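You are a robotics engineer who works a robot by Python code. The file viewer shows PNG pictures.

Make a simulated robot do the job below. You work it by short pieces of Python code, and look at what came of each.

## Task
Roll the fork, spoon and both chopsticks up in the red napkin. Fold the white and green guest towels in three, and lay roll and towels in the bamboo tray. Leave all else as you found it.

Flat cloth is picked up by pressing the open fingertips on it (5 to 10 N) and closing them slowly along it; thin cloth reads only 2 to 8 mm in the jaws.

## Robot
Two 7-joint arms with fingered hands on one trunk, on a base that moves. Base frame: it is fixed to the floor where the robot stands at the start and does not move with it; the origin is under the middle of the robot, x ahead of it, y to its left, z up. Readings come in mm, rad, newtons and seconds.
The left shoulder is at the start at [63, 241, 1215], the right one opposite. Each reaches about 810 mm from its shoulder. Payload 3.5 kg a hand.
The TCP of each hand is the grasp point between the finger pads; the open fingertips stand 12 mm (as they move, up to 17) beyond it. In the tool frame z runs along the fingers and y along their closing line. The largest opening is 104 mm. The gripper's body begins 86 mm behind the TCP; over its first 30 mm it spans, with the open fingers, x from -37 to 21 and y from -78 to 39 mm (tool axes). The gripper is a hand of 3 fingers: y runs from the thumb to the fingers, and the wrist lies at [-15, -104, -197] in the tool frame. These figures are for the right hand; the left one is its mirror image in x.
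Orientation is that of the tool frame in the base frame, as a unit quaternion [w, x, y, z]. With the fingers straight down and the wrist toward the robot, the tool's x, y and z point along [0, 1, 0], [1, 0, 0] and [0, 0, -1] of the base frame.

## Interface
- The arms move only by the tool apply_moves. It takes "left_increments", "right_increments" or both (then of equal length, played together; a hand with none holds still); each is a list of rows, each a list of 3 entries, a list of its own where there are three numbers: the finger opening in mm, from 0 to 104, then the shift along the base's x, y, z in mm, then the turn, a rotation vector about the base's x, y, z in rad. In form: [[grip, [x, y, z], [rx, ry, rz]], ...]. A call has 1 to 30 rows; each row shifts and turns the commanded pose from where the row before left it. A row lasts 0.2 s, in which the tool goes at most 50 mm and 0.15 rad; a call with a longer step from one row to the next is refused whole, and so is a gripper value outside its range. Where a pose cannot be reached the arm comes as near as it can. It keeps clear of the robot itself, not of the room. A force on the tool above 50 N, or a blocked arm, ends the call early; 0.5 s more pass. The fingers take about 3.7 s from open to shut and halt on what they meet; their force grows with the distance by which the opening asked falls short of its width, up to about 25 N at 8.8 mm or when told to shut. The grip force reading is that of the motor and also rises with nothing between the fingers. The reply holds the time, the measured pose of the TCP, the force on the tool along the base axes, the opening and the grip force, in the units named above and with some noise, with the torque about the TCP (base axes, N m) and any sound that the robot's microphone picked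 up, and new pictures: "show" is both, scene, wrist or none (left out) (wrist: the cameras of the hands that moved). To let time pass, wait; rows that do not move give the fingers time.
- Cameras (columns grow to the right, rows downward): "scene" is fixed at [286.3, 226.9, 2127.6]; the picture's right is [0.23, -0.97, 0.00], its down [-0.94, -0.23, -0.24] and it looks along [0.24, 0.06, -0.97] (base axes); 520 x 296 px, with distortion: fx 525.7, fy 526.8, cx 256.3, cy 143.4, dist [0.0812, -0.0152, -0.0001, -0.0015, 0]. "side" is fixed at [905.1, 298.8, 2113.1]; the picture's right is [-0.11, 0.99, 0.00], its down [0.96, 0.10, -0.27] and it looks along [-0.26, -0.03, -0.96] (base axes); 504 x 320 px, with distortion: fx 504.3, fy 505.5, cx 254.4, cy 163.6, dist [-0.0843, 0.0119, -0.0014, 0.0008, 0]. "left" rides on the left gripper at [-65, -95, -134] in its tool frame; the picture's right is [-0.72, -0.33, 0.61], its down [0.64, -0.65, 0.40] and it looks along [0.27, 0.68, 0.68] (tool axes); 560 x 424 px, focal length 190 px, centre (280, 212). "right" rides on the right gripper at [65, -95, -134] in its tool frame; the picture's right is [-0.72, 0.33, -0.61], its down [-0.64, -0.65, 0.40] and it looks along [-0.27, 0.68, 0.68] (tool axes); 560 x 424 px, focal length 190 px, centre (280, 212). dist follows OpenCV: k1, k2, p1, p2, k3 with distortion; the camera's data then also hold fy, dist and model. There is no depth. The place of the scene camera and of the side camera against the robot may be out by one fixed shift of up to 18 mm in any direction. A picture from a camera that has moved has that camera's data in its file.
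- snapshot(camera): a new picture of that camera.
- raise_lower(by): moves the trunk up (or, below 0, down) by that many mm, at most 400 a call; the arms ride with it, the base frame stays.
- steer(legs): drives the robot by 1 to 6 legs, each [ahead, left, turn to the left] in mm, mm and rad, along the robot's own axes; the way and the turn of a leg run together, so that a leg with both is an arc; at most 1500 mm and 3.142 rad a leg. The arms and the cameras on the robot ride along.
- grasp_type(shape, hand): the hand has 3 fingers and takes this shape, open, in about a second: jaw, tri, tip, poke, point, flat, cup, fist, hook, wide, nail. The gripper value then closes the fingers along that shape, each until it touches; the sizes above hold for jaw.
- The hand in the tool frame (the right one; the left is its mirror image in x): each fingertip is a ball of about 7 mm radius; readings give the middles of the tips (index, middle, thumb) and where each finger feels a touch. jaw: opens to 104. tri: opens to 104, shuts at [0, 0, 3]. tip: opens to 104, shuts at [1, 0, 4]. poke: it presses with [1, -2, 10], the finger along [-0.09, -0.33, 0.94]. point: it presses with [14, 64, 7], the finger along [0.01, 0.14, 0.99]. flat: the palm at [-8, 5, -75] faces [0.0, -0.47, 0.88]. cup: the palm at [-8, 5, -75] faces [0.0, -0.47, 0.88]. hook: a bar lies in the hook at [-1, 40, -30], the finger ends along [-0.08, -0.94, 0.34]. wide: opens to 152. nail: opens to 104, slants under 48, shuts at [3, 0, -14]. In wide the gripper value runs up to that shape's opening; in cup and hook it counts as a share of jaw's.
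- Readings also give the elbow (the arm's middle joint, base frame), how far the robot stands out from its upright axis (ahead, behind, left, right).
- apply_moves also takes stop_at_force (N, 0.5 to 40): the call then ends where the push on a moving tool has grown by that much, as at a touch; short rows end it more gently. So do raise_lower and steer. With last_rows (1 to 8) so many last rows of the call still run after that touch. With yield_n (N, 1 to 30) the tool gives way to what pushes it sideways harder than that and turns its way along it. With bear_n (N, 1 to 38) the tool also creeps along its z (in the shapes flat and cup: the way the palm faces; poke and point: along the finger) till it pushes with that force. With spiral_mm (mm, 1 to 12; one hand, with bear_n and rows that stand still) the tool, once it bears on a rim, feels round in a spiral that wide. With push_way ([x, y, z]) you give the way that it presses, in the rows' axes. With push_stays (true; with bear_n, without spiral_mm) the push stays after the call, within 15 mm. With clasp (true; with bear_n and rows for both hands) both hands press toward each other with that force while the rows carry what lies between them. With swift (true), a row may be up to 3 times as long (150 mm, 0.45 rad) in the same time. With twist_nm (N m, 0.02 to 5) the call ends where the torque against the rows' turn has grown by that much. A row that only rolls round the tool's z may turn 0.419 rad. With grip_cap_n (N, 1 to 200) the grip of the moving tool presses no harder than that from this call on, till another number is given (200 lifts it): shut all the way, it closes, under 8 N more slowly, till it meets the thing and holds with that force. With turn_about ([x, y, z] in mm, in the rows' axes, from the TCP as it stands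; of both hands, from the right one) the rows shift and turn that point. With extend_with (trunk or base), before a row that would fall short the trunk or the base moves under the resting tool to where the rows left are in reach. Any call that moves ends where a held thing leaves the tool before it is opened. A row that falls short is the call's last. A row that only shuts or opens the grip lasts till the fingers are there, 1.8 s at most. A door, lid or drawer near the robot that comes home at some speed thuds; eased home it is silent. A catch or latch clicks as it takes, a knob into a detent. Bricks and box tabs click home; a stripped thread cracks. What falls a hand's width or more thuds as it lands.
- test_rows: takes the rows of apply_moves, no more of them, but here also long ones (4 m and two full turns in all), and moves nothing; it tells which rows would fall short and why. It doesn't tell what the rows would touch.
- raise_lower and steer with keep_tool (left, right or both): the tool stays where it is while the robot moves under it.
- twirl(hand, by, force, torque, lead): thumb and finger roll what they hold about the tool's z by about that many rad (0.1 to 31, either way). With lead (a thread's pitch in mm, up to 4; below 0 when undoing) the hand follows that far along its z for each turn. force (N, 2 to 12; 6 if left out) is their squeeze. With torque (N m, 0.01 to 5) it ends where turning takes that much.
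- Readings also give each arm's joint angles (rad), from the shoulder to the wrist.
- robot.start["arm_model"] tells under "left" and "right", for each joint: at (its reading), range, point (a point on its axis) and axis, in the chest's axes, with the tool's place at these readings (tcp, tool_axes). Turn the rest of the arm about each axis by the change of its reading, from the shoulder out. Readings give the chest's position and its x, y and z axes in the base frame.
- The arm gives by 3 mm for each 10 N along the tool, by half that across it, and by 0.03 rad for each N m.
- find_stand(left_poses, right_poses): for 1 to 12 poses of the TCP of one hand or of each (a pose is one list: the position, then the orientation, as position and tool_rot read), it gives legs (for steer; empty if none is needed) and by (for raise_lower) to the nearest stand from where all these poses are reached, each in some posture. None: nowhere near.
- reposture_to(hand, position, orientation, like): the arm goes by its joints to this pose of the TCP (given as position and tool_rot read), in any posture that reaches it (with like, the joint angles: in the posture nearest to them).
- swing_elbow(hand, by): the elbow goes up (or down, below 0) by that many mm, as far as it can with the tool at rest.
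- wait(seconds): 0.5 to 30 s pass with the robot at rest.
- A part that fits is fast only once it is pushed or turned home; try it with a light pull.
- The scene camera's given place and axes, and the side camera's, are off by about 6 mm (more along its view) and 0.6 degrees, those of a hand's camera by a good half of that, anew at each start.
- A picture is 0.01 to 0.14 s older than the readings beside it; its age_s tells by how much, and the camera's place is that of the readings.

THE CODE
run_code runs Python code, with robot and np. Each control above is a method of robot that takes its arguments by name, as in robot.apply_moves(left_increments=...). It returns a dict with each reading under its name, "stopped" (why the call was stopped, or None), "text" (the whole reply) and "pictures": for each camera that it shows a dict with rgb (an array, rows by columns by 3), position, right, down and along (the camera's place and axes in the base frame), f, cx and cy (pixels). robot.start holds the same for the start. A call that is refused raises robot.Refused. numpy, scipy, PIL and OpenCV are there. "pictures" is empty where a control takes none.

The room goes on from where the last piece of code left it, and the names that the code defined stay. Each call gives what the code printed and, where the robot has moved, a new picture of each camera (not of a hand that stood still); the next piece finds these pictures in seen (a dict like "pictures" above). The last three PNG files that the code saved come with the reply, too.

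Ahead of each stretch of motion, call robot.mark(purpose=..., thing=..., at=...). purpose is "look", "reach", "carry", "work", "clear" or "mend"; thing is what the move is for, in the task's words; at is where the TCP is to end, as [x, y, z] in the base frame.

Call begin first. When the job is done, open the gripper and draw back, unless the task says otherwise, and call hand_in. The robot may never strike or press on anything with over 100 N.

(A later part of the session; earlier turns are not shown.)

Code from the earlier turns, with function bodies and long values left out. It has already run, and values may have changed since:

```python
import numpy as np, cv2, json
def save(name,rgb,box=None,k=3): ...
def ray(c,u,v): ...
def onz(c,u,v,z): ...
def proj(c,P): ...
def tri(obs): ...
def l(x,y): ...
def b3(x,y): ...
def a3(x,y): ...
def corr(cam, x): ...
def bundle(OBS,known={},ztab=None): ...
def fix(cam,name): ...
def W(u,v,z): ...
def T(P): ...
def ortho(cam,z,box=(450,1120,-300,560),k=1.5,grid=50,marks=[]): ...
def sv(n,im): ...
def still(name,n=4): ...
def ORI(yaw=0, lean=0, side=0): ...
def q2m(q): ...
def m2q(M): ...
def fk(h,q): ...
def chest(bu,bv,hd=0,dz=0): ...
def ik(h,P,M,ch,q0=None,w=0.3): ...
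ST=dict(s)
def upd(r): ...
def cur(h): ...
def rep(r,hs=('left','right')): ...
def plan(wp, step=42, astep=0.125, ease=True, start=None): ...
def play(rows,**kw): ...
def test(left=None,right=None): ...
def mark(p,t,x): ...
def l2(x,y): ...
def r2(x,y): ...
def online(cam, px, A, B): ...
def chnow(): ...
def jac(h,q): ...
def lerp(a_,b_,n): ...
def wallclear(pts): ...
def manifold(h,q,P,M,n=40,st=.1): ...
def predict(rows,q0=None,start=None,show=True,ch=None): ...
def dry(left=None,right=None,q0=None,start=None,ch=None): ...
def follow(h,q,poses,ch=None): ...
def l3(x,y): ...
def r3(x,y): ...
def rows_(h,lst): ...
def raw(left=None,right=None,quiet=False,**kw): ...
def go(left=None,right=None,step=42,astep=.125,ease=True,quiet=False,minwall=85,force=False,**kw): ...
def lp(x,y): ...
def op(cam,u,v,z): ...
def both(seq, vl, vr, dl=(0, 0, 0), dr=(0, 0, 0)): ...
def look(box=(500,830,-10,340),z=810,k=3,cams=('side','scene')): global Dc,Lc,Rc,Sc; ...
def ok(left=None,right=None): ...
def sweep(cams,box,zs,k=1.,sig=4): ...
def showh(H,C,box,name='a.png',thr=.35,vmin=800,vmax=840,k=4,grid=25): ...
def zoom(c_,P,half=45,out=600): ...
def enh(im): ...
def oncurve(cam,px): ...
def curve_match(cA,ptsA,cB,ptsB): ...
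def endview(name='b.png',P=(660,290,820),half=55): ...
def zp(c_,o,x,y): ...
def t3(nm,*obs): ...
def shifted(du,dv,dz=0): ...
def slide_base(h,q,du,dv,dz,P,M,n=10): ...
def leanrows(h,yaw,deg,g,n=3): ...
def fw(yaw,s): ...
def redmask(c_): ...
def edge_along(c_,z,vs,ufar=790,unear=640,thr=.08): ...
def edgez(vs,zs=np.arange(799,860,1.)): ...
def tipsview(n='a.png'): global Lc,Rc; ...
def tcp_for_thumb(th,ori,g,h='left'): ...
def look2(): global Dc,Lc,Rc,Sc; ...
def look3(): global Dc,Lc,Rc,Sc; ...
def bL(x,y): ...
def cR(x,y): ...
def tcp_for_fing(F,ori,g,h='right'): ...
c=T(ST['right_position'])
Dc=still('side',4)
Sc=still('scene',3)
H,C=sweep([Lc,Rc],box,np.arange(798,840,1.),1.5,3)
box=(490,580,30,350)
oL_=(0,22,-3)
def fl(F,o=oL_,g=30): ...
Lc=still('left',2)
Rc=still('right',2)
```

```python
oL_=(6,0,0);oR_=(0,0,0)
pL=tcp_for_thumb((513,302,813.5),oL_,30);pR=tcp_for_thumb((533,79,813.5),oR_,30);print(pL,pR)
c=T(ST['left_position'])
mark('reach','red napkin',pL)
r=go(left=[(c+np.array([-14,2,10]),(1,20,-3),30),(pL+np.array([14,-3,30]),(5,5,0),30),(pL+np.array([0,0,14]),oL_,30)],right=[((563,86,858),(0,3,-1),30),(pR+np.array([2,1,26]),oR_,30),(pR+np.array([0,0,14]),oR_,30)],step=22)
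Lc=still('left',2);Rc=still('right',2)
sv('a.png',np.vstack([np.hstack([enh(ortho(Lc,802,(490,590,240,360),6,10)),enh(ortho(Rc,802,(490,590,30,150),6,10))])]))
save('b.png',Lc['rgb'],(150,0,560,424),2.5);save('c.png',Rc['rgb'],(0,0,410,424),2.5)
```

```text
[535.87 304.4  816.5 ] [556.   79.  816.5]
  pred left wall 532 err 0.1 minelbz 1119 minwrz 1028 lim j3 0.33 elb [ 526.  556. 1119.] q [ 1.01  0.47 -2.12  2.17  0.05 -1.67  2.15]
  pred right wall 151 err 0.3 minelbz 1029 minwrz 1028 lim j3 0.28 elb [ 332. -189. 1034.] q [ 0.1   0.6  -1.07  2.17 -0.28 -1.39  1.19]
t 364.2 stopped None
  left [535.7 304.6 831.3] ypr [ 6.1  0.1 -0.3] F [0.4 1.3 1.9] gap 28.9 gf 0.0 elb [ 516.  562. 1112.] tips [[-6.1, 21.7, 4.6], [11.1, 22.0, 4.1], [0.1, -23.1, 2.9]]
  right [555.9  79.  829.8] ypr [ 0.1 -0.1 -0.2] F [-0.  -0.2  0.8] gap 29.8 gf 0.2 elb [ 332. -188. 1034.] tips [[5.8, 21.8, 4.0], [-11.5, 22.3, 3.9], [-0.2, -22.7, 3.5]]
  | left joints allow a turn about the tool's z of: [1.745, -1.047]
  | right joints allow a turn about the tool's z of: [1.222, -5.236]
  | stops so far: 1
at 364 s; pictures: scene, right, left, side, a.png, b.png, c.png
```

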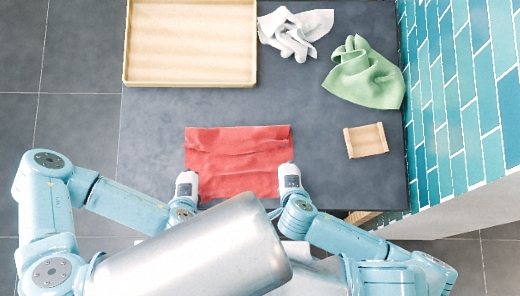

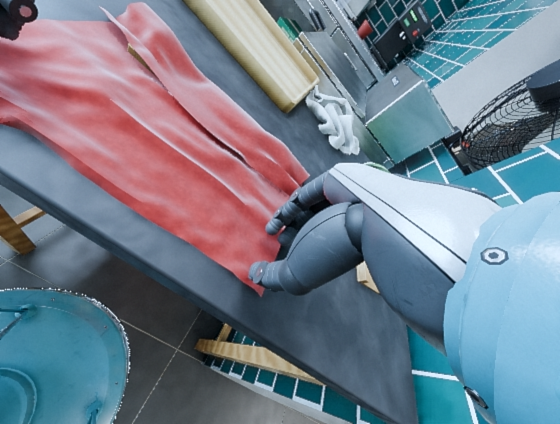

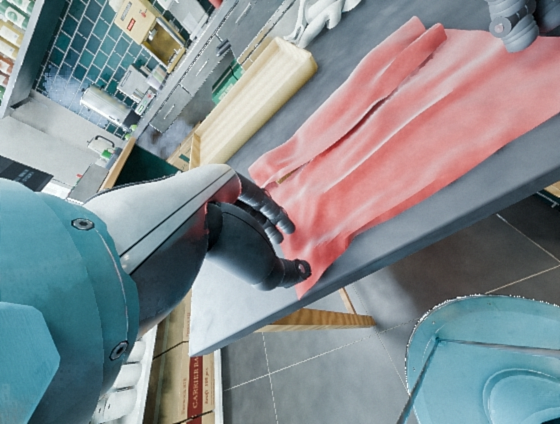

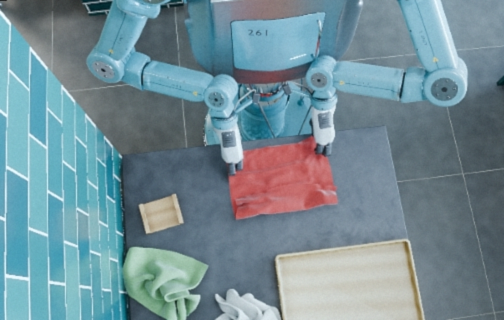

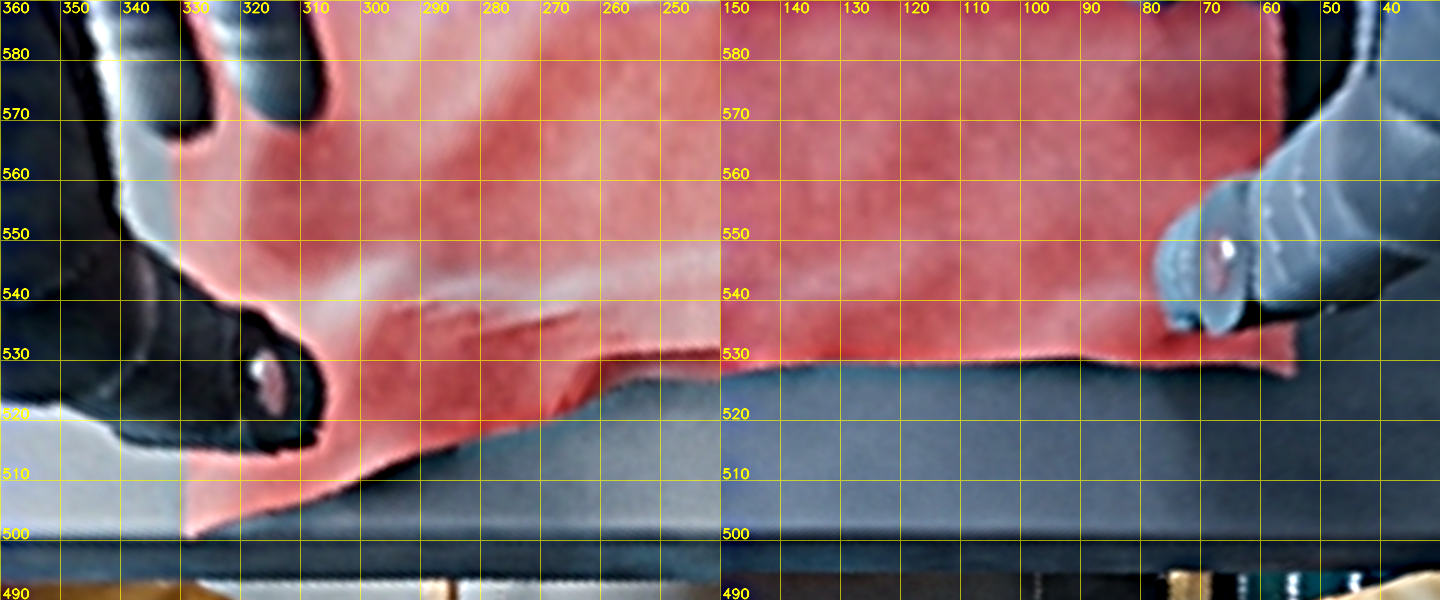

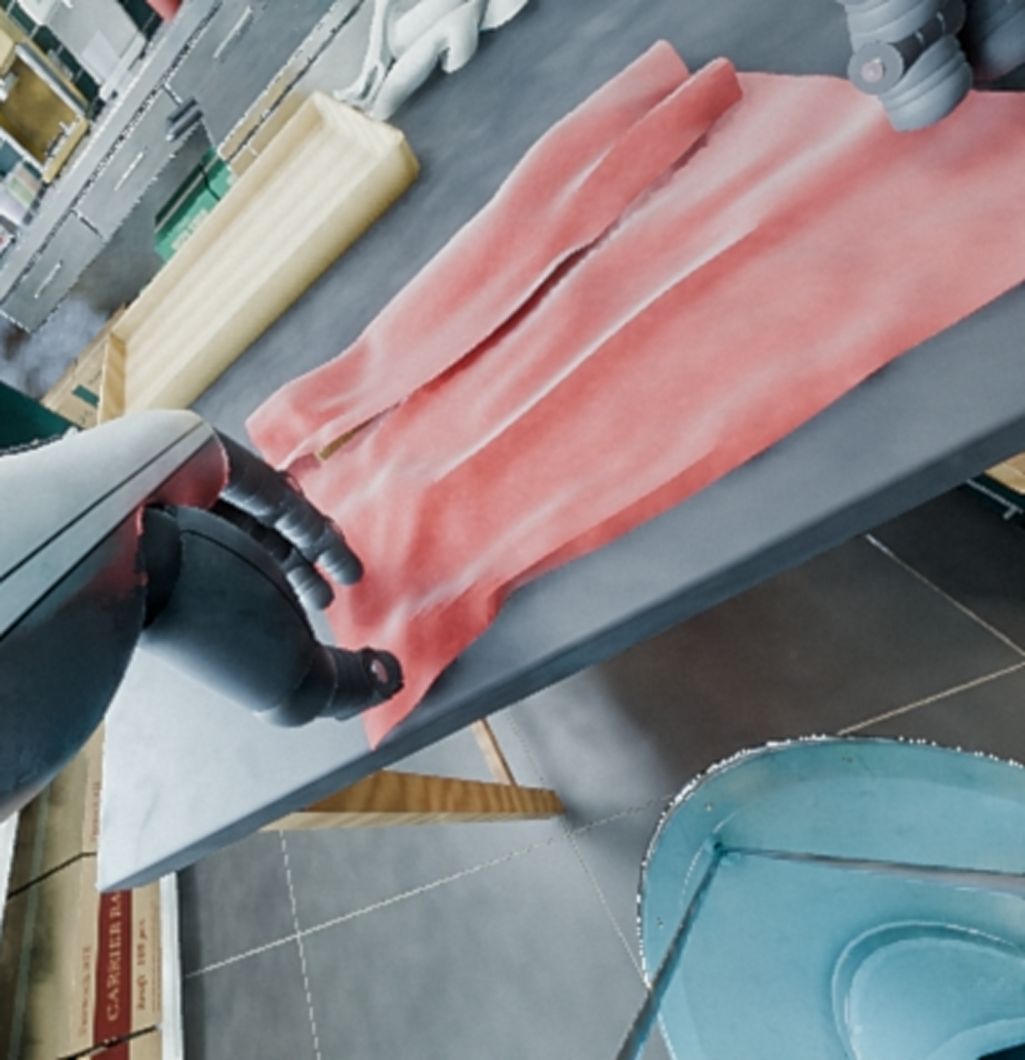

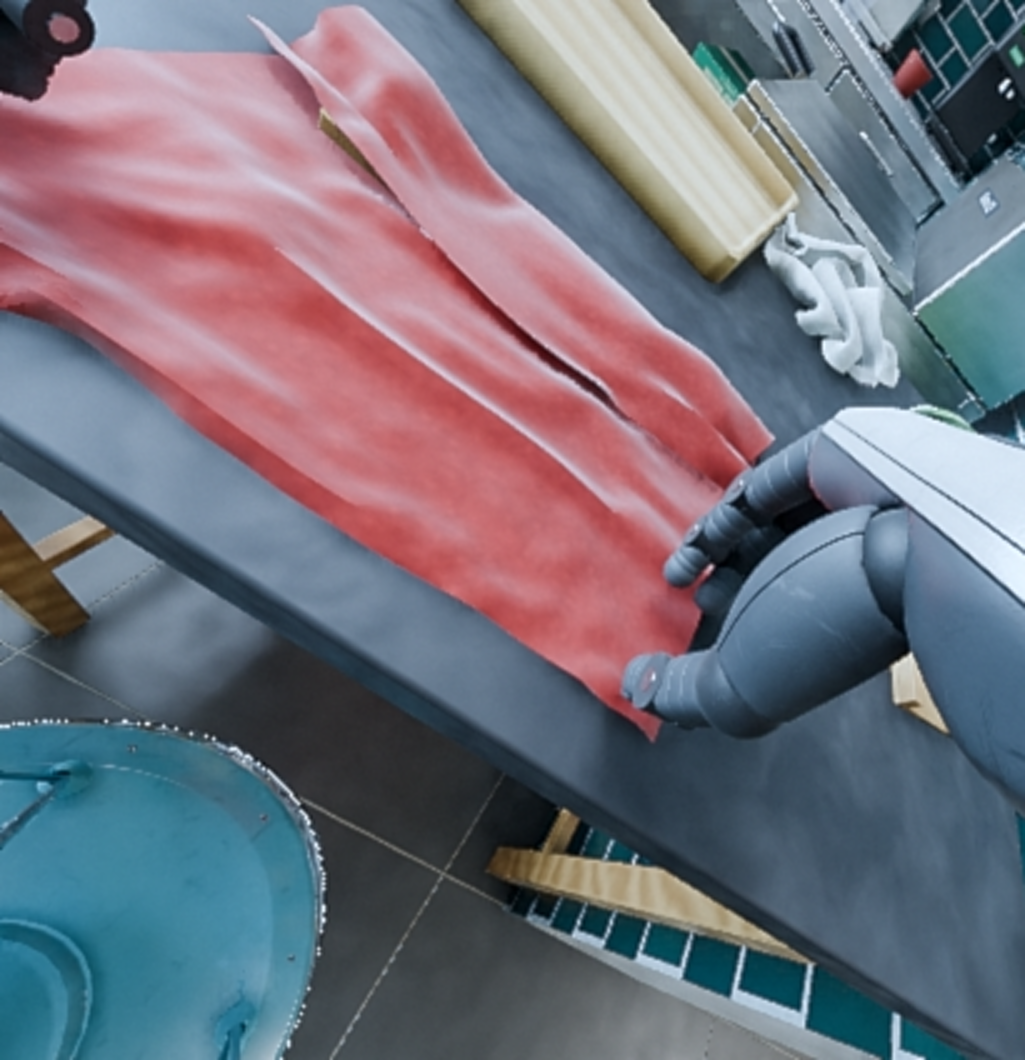

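```python
oL_=(6,-1.5,0);oR_=(0,-1.5,0)
pL=tcp_for_thumb((512.5,303,813),oL_,30);pR=tcp_for_thumb((533,79,813),oR_,30)
mark('work','red napkin',(555,304,832))
r=go(left=[(pL,oL_,30)],right=[(pR,oR_,30)],stop_at_force=5,quiet=True)
gs=[30]*4+[26,22,18,14,10,6,2,0,0]
sh=[0]*4+[1.8]*7+[0,0]
r=raw(left=[(g,(s*0.995,s*0.1,0)) for g,s in zip(gs,sh)],right=[(g,(s,0,0)) for g,s in zip(gs,sh)],bear_n=6.5,grip_cap_n=14)
r=raw(left=[(0,(0.5,0,4)),(0,(1,0,6)),(0,(2,0,7)),(0,(2,0,6))],right=[(0,(0.5,0,4)),(0,(1,0,6)),(0,(2,0,7)),(0,(2,0,6))])
Lc=still('left',1);Rc=still('right',1)
save('b.png',Lc['rgb'],(150,0,560,424),2.5);save('c.png',Rc['rgb'],(0,0,410,424),2.5)
```

```text
t 368.5 stopped None
  left [547.5 305.7 810.8] ypr [ 6.  -1.5 -0.2] F [-1.7 -0.1  6.6] gap 7.8 gf 14.2 elb [ 512.  560. 1106.] tips [[-6.8, 7.8, 3.6], [10.8, 7.0, 1.9], [-0.7, -4.2, -0.5]]
  right [569.1  79.8 811.1] ypr [ 0.1 -1.5 -0.1] F [-2.4 -0.1  8.6] gap 6.3 gf 14.4 elb [ 333. -183. 1031.] tips [[5.2, 6.5, 3.1], [-11.0, 5.7, 2.2], [-0.4, -4.2, 1.4]]
  | left_mean force: [-2.11, 0.03, 7.26]
  | left_touch: [[-10.0, 7.6, 10.6], -, -]
  | right_mean force: [-1.96, -0.44, 7.24]
  | right_touch: [[9.0, 7.9, 10.0], -, -]
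  | left joints allow a turn about the tool's z of: [6.283, -1.047]
  | right joints allow a turn about the tool's z of: [1.222, -1.571]
  | stops so far: 1
t 369.9 stopped None
  left [554.  306.8 830.8] ypr [ 6.1 -1.3 -0.1] F [-0.   1.1 -0.3] gap 5.9 gf 13.6 elb [ 516.  565. 1114.] tips [[-7.1, 8.3, 3.5], [11.1, 5.8, 2.6], [-1.5, -4.5, 1.1]]
  right [574.4  78.9 830.7] ypr [ 0.  -1.3 -0.2] F [-0.7  0.5  0.4] gap 3.2 gf 14.4 elb [ 338. -185. 1032.] tips [[5.7, 6.4, 2.7], [-10.8, 6.7, 3.1], [0.3, -4.2, 0.5]]
  | left joints allow a turn about the tool's z of: [1.745, -1.047]
  | right joints allow a turn about the tool's z of: [1.222, -5.236]
  | stops so far: 1
at 370 s; pictures: scene, right, left, side, b.png, c.png
```

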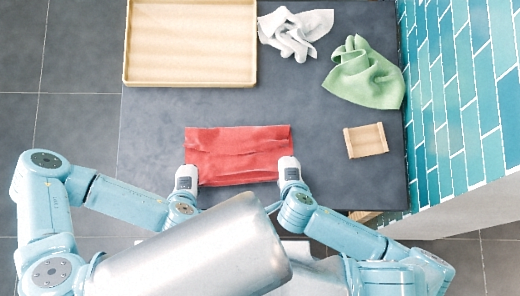

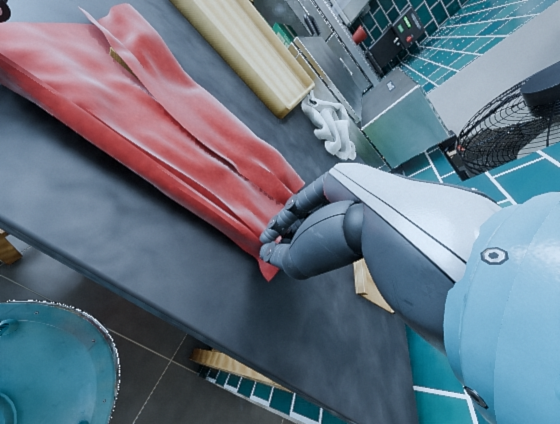

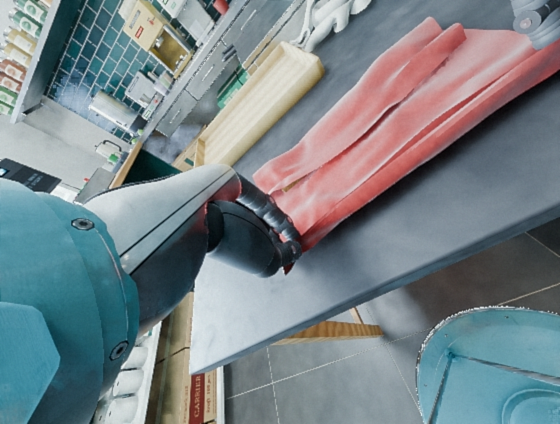

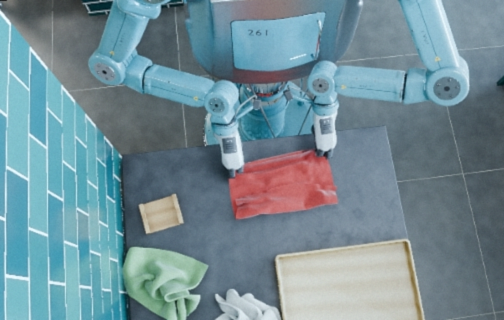

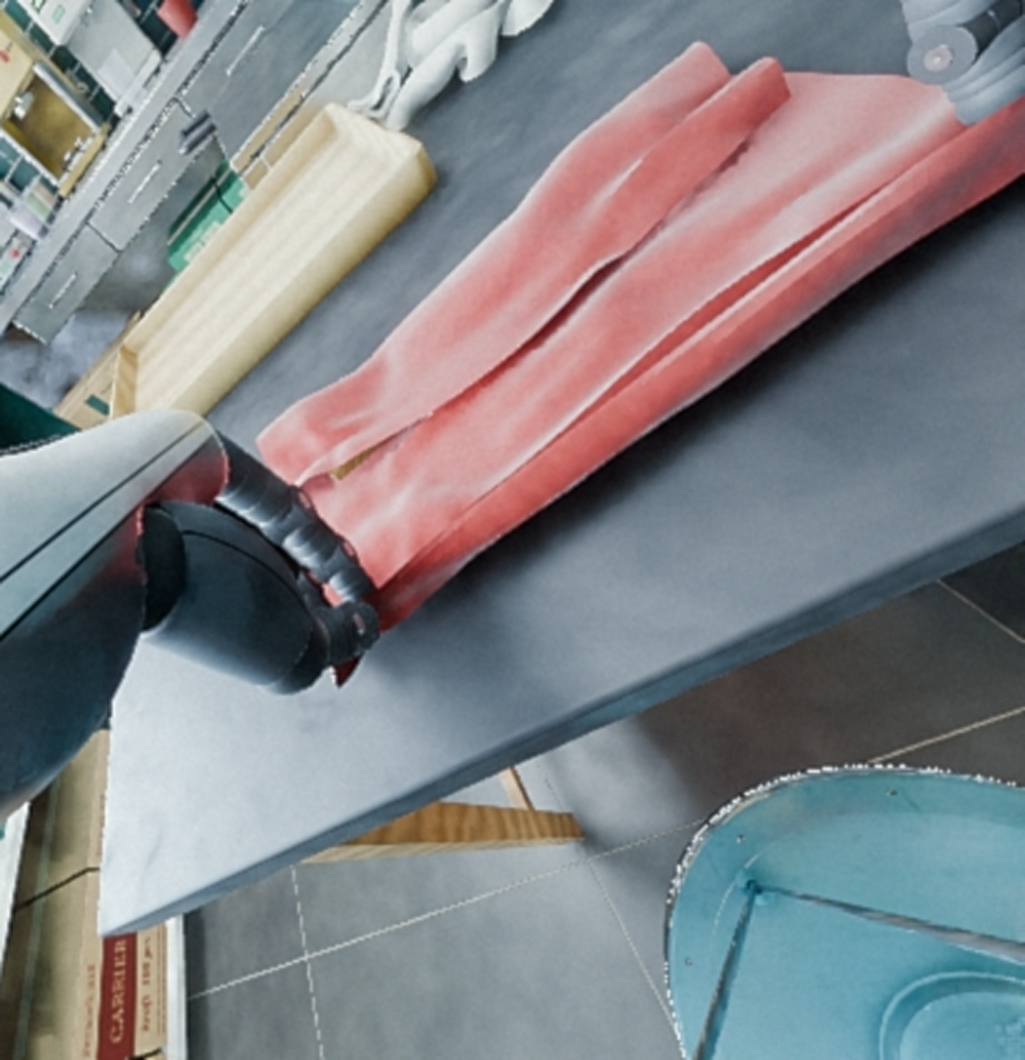

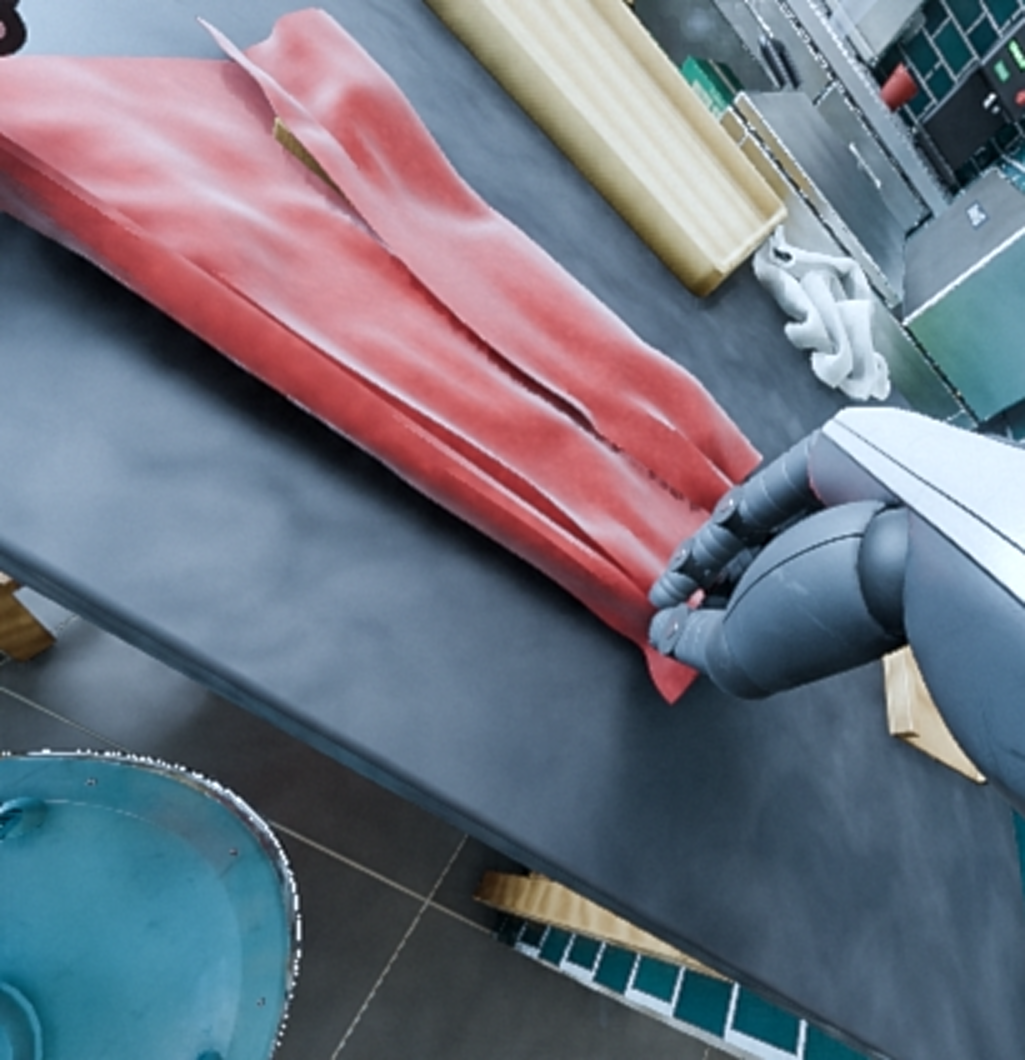

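```python
mark('work','red napkin',(715,309,850))
L=[((578,308,868),(4,3,0),0),((622,309,893),(2,8,0),0),((675,310,887),(0,14,0),0),((716,310,853),(0,20,0),0)]
R=[((596,80,864),(0,3,0),0),((636,81,886),(0,8,0),0),((682,82,882),(0,14,0),0),((718,83,853),(0,20,0),0)]
r=go(left=L,right=R,step=18)
Lc=still('left',1);Rc=still('right',1);Dc=still('side',2);Sc=still('scene',2)
sv('a.png',np.hstack([enh(ortho(c_,822,(560,800,20,390),2.4,25)) for c_ in (Dc,Sc)]))
save('b.png',Lc['rgb'],(150,0,560,424),2.5);save('c.png',Rc['rgb'],(0,0,410,424),2.5)
```

```text
pred left wall 551 err 0.1 minelbz 1121 minwrz 1037 lim j3 0.30 elb [ 568.  553. 1187.] q [ 1.26  0.47 -1.8   1.56  0.9  -1.1   1.33]
  pred right wall 105 err 0.1 minelbz 1032 minwrz 1036 lim j3 0.33 elb [ 476. -115. 1056.] q [ 0.61  0.32 -0.82  1.56  0.4  -1.51  0.76]
t 373.4 stopped None
  left [715.2 309.9 853.3] ypr [-0.2 19.9  0.2] F [-0.5  2.6  0.2] gap 5.9 gf 14.6 elb [ 568.  553. 1186.] tips [[-7.1, 8.3, 3.5], [11.2, 4.6, 2.6], [-1.5, -4.5, 1.1]]
  right [717.8  83.3 852.5] ypr [ 0.2 20.   0.1] F [-1.2  0.3  1. ] gap 3.2 gf 13.8 elb [ 476. -116. 1056.] tips [[5.7, 6.4, 2.7], [-10.8, 6.7, 3.1], [-0.6, -2.8, 0.6]]
  | left joints allow a turn about the tool's z of: [1.745, -1.571]
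  | right joints allow a turn about the tool's z of: [1.571, -1.745]
  | stops so far: 1
at 374 s; pictures: scene, right, left, side, a.png, b.png, c.png
```

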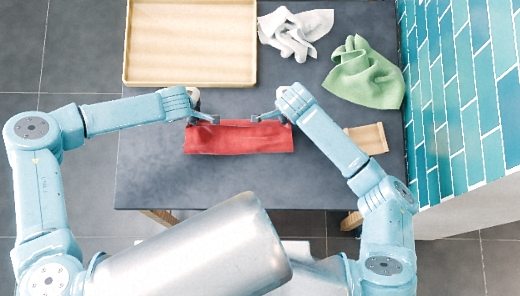

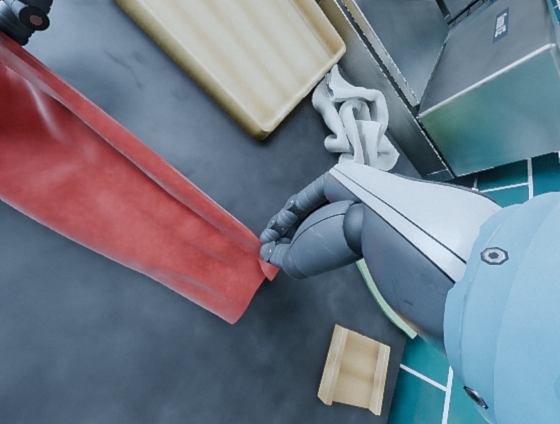

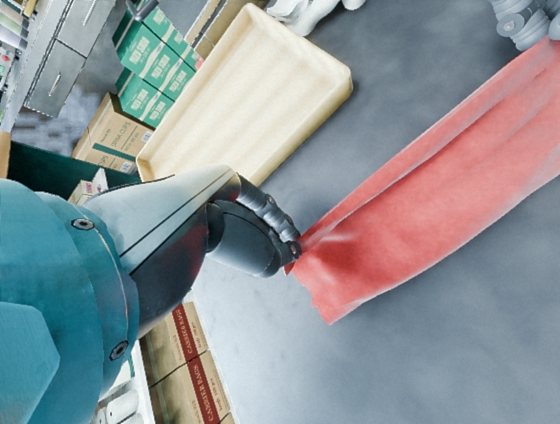

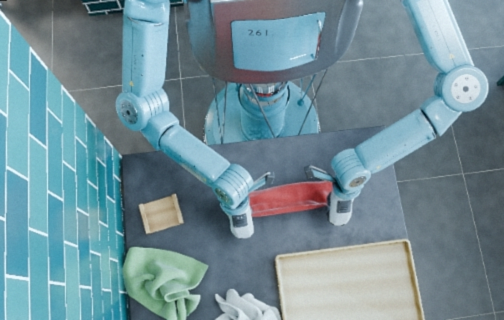

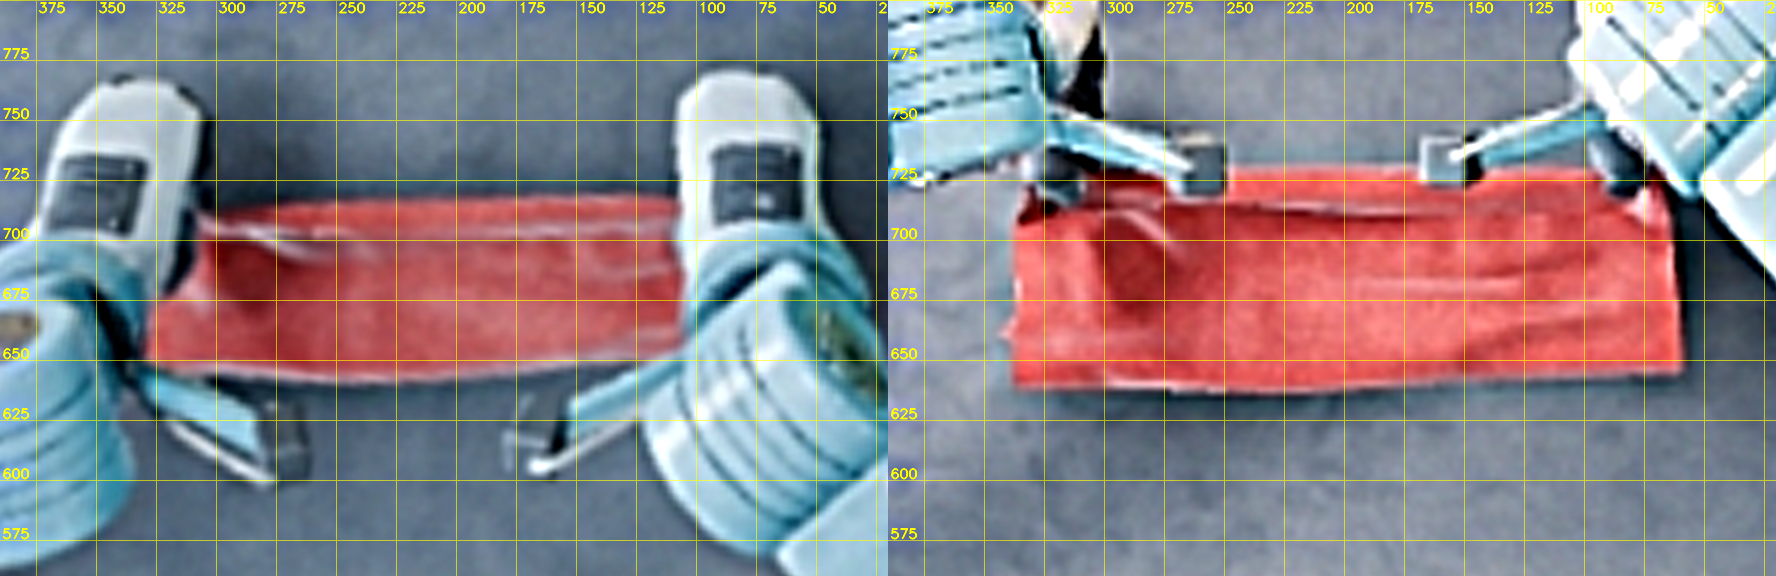

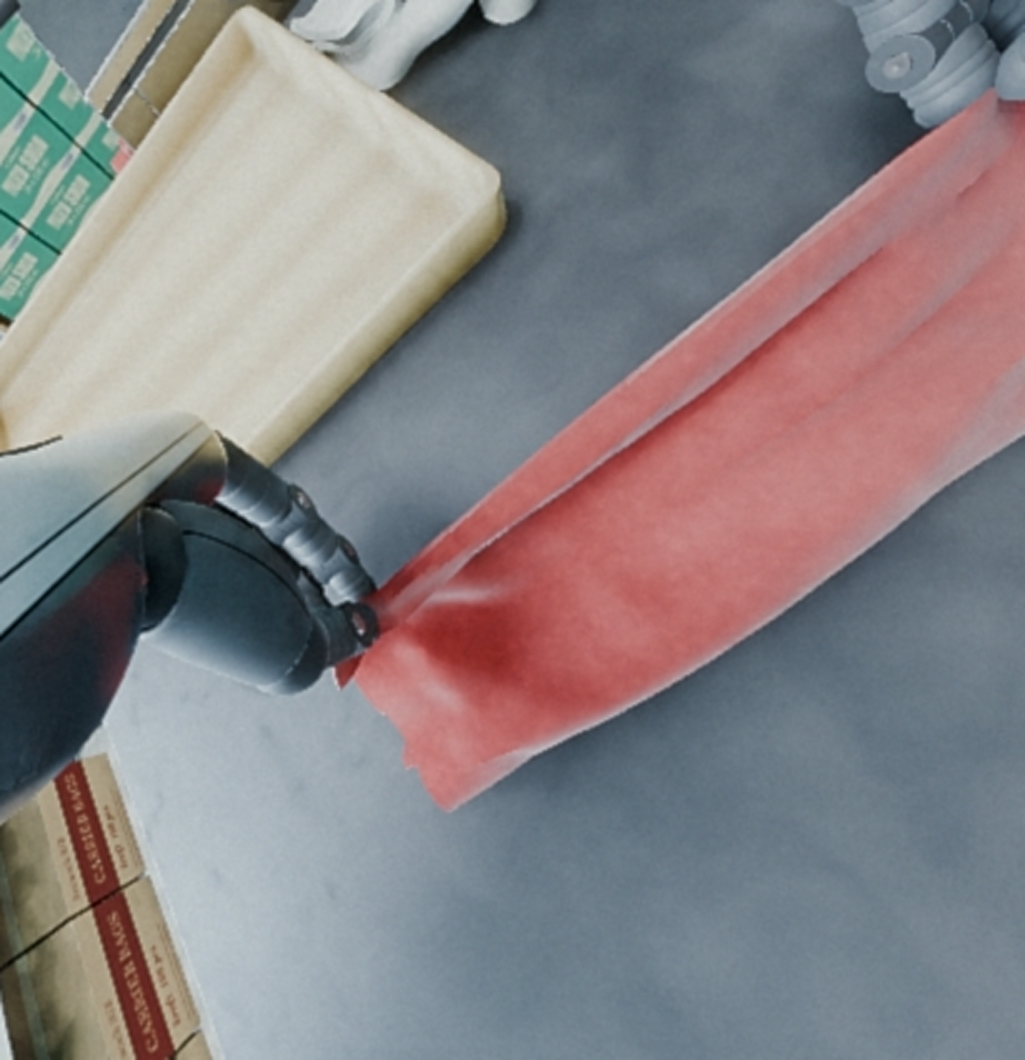

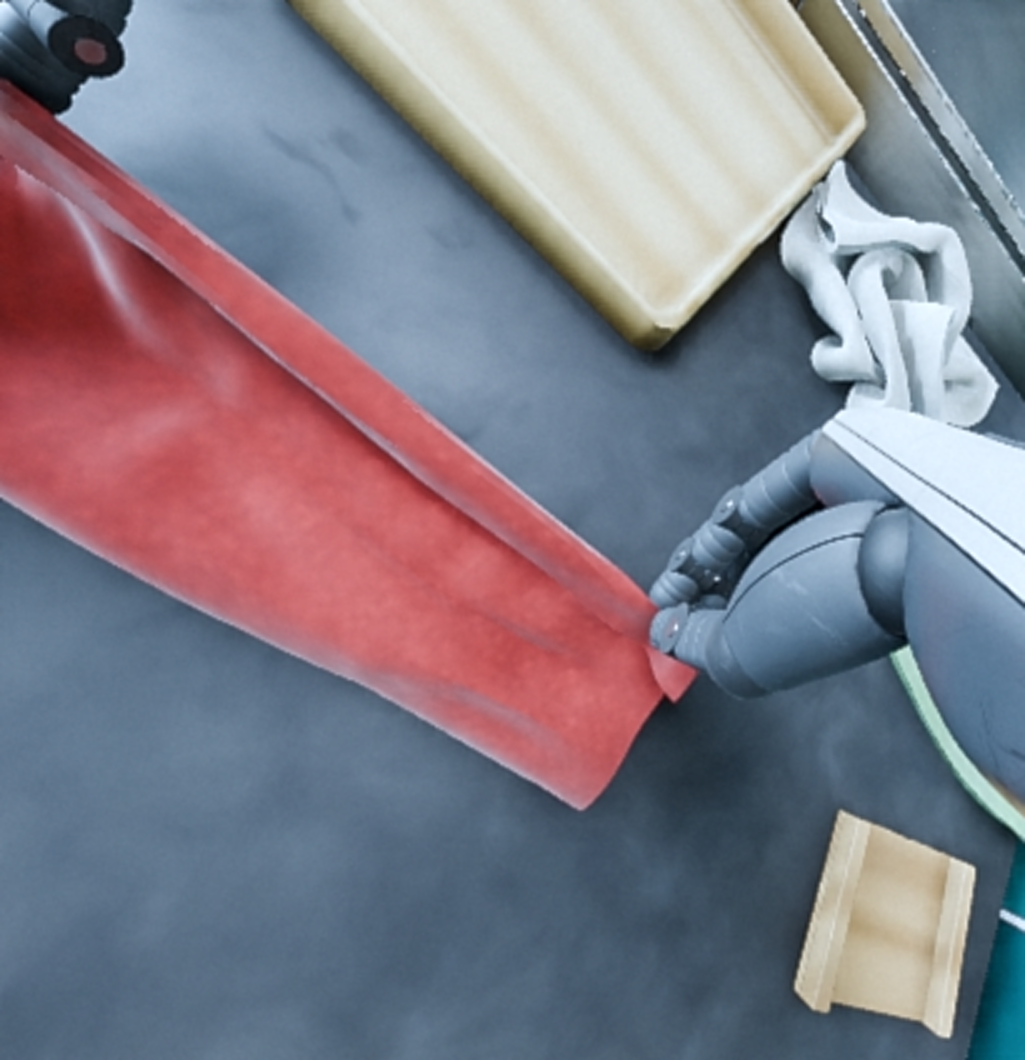

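```python
Dc=still('side',3);Sc=still('scene',3);Lc=still('left',2);Rc=still('right',2)
sv('a.png',np.hstack([enh(ortho(c_,815,(500,1100,-260,520),1.2,50)) for c_ in (Dc,Sc)]))
save('b.png',Lc['rgb'],(0,0,560,424),2.2);save('c.png',Rc['rgb'],(0,0,560,424),2.2)
print(T(ST['left_position']),T(ST['right_position']))
```

```text
[715.17 309.89 853.3 ] [717.82  83.3  852.5 ]
at 378 s; pictures: a.png, b.png, c.png
```

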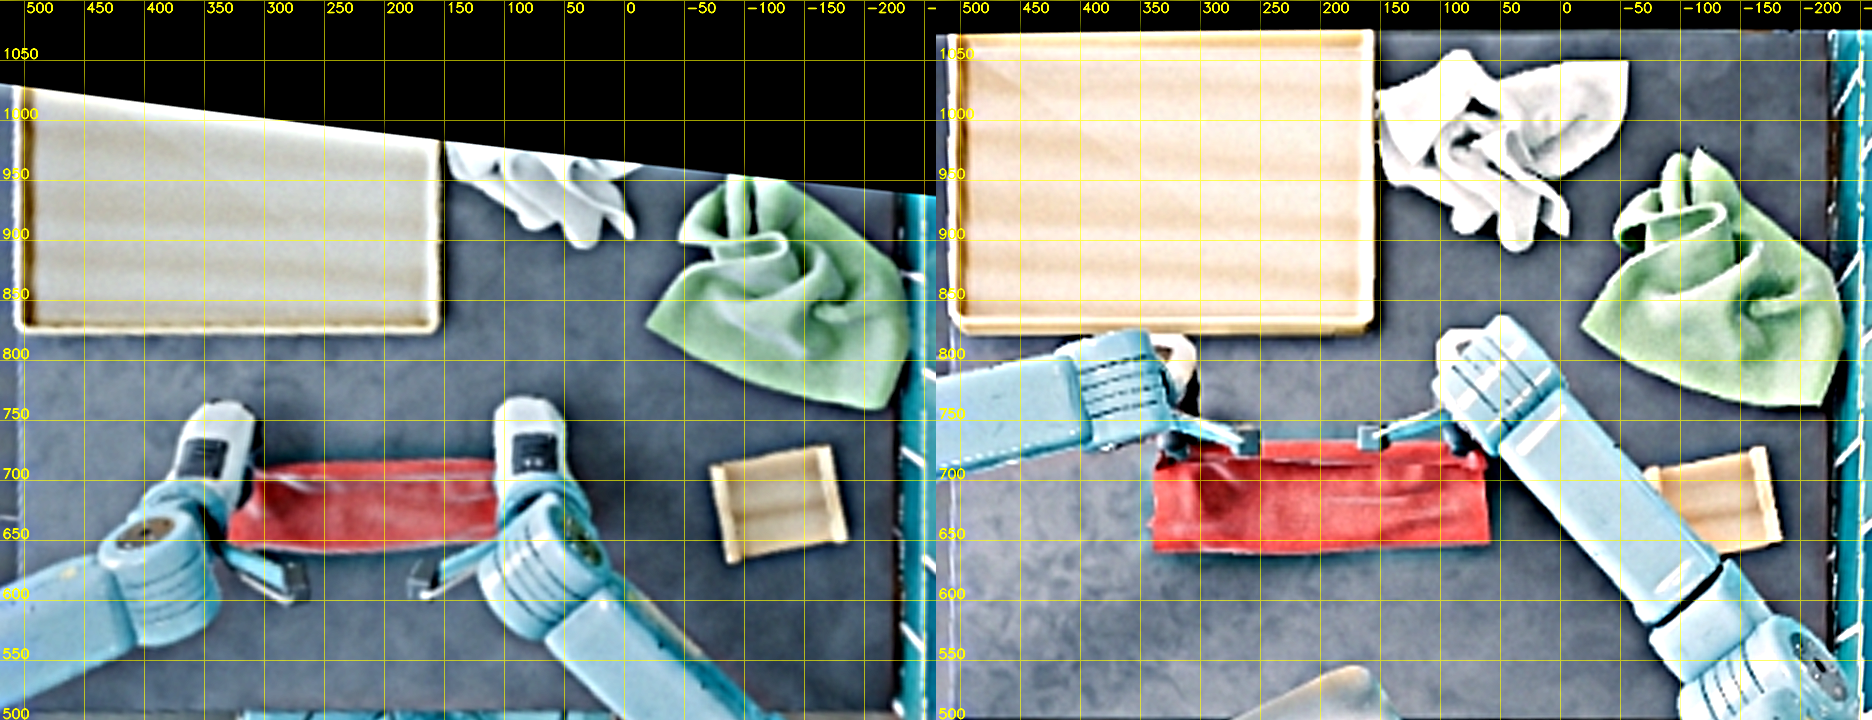

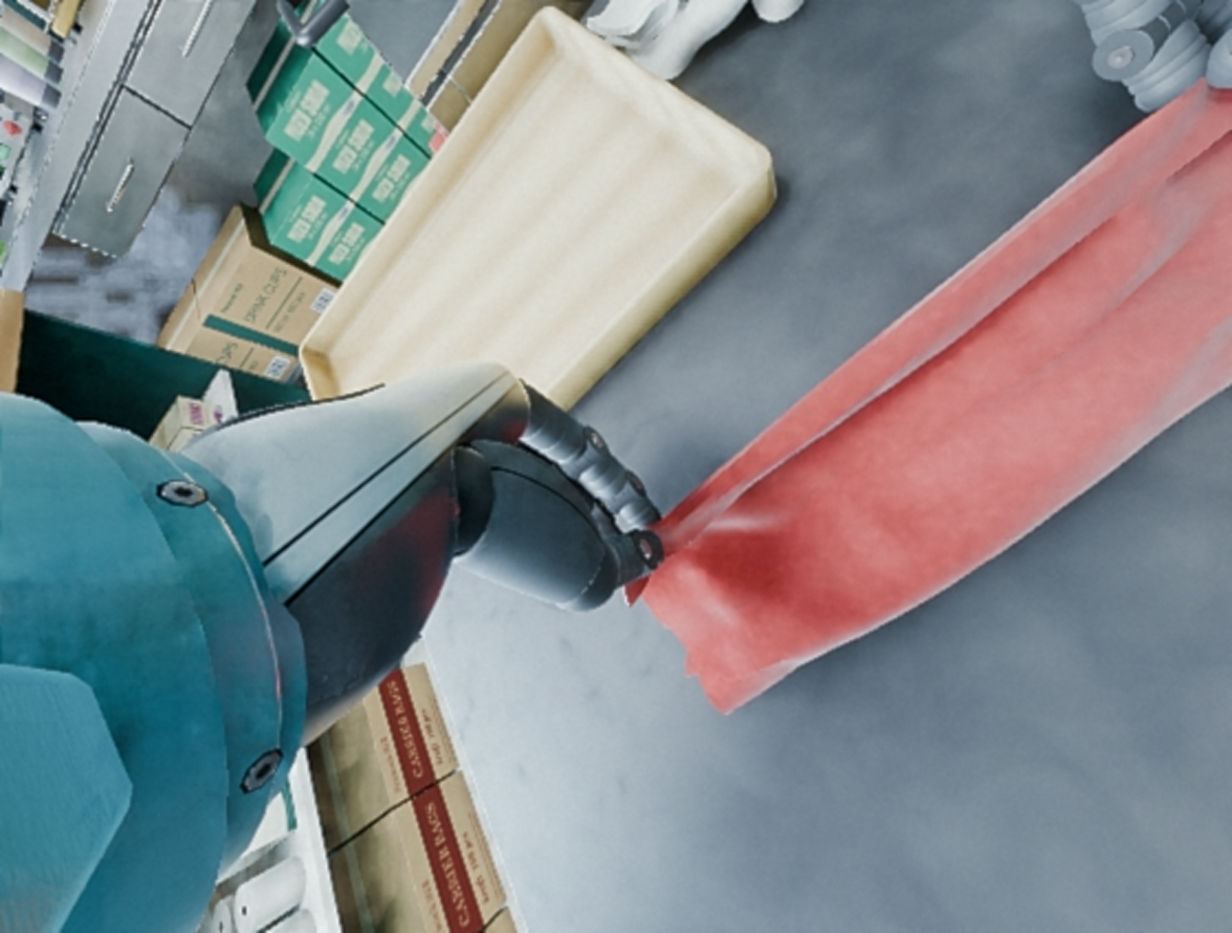

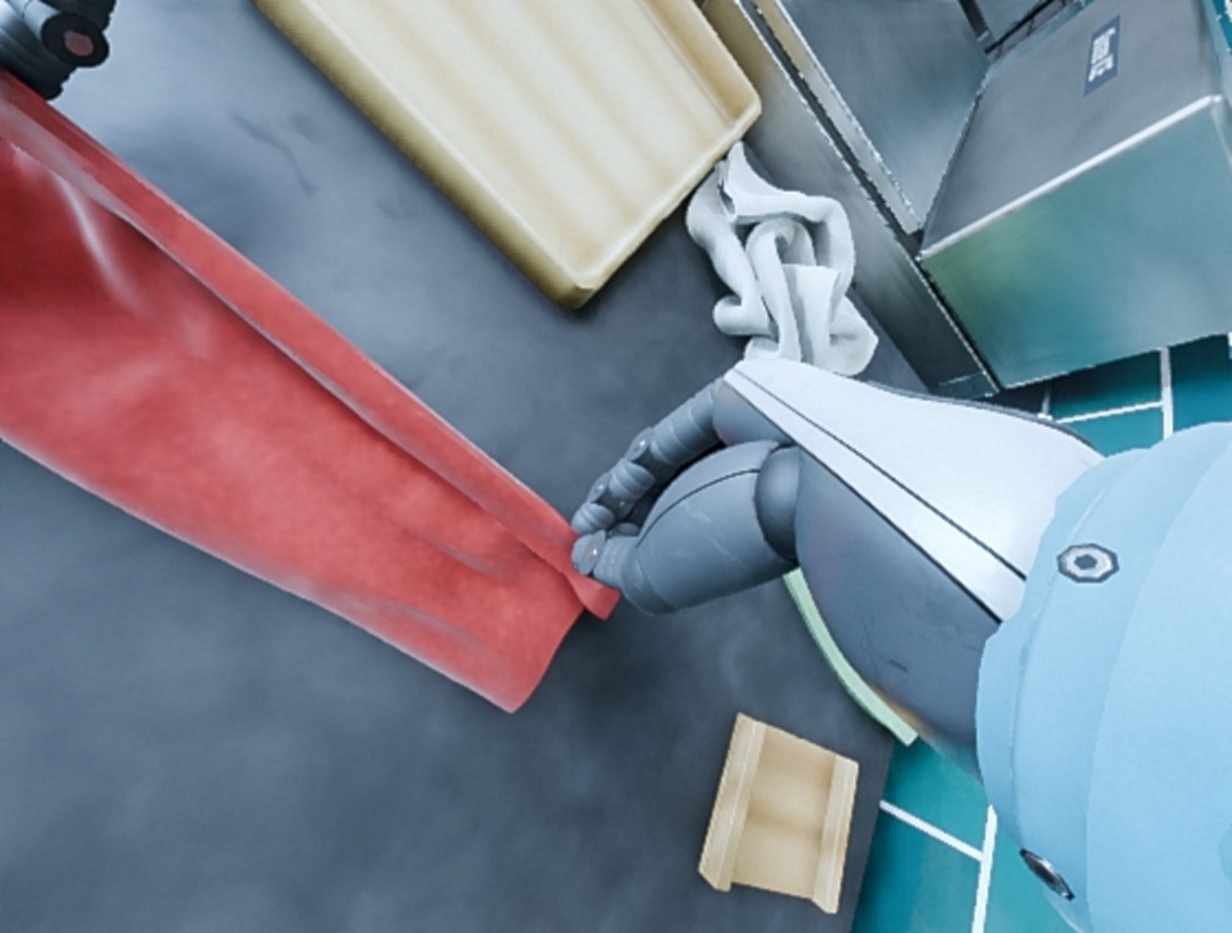

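```python
mark('work','red napkin',(745,83,824))
r=go(left=[((735,310,842),None,None),((750,310,824),(0,20,0),None)],right=[((733,83.3,842),None,None),((745,83.3,824),(0,20,0),None)],step=10)
Dc=still('side',2);Sc=still('scene',2);Lc=still('left',2);Rc=still('right',2)
sv('a.png',np.hstack([enh(ortho(c_,815,(560,830,0,400),2.2,50)) for c_ in (Dc,Sc)]))
save('b.png',Lc['rgb'],(200,0,560,380),3);save('c.png',Rc['rgb'],(0,0,360,380),3)
```

```text
pred left wall 562 err 0.2 minelbz 1171 minwrz 1045 lim j1 0.78 elb [ 571.  526. 1171.] q [ 1.21  0.38 -1.78  1.31  0.95 -1.    1.19]
  pred right wall 125 err 0.2 minelbz 1057 minwrz 1045 lim j5 0.52 elb [ 489.  -97. 1061.] q [ 0.66  0.26 -0.83  1.34  0.4  -1.37  0.71]
t 379.5 stopped None
  left [750.3 310.  824.4] ypr [ 0.3 20.   0.1] F [-0.4  2.2  0.8] gap 5.9 gf 13.8 elb [ 573.  525. 1173.] tips [[-7.1, 8.3, 3.5], [11.2, 4.6, 2.6], [-1.5, -4.5, 1.1]]
  right [745.1  83.3 824. ] ypr [ 0.2 19.9  0.1] F [-1.4  0.2  1. ] gap 3.2 gf 14.2 elb [ 489.  -97. 1060.] tips [[5.7, 6.4, 2.7], [-10.8, 6.7, 3.1], [-0.6, -2.8, 0.6]]
  | left joints allow a turn about the tool's z of: [1.396, -1.222]
  | right joints allow a turn about the tool's z of: [1.222, -1.396]
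  | stops so far: 1
at 380 s; pictures: scene, right, left, side, a.png, b.png, c.png
```

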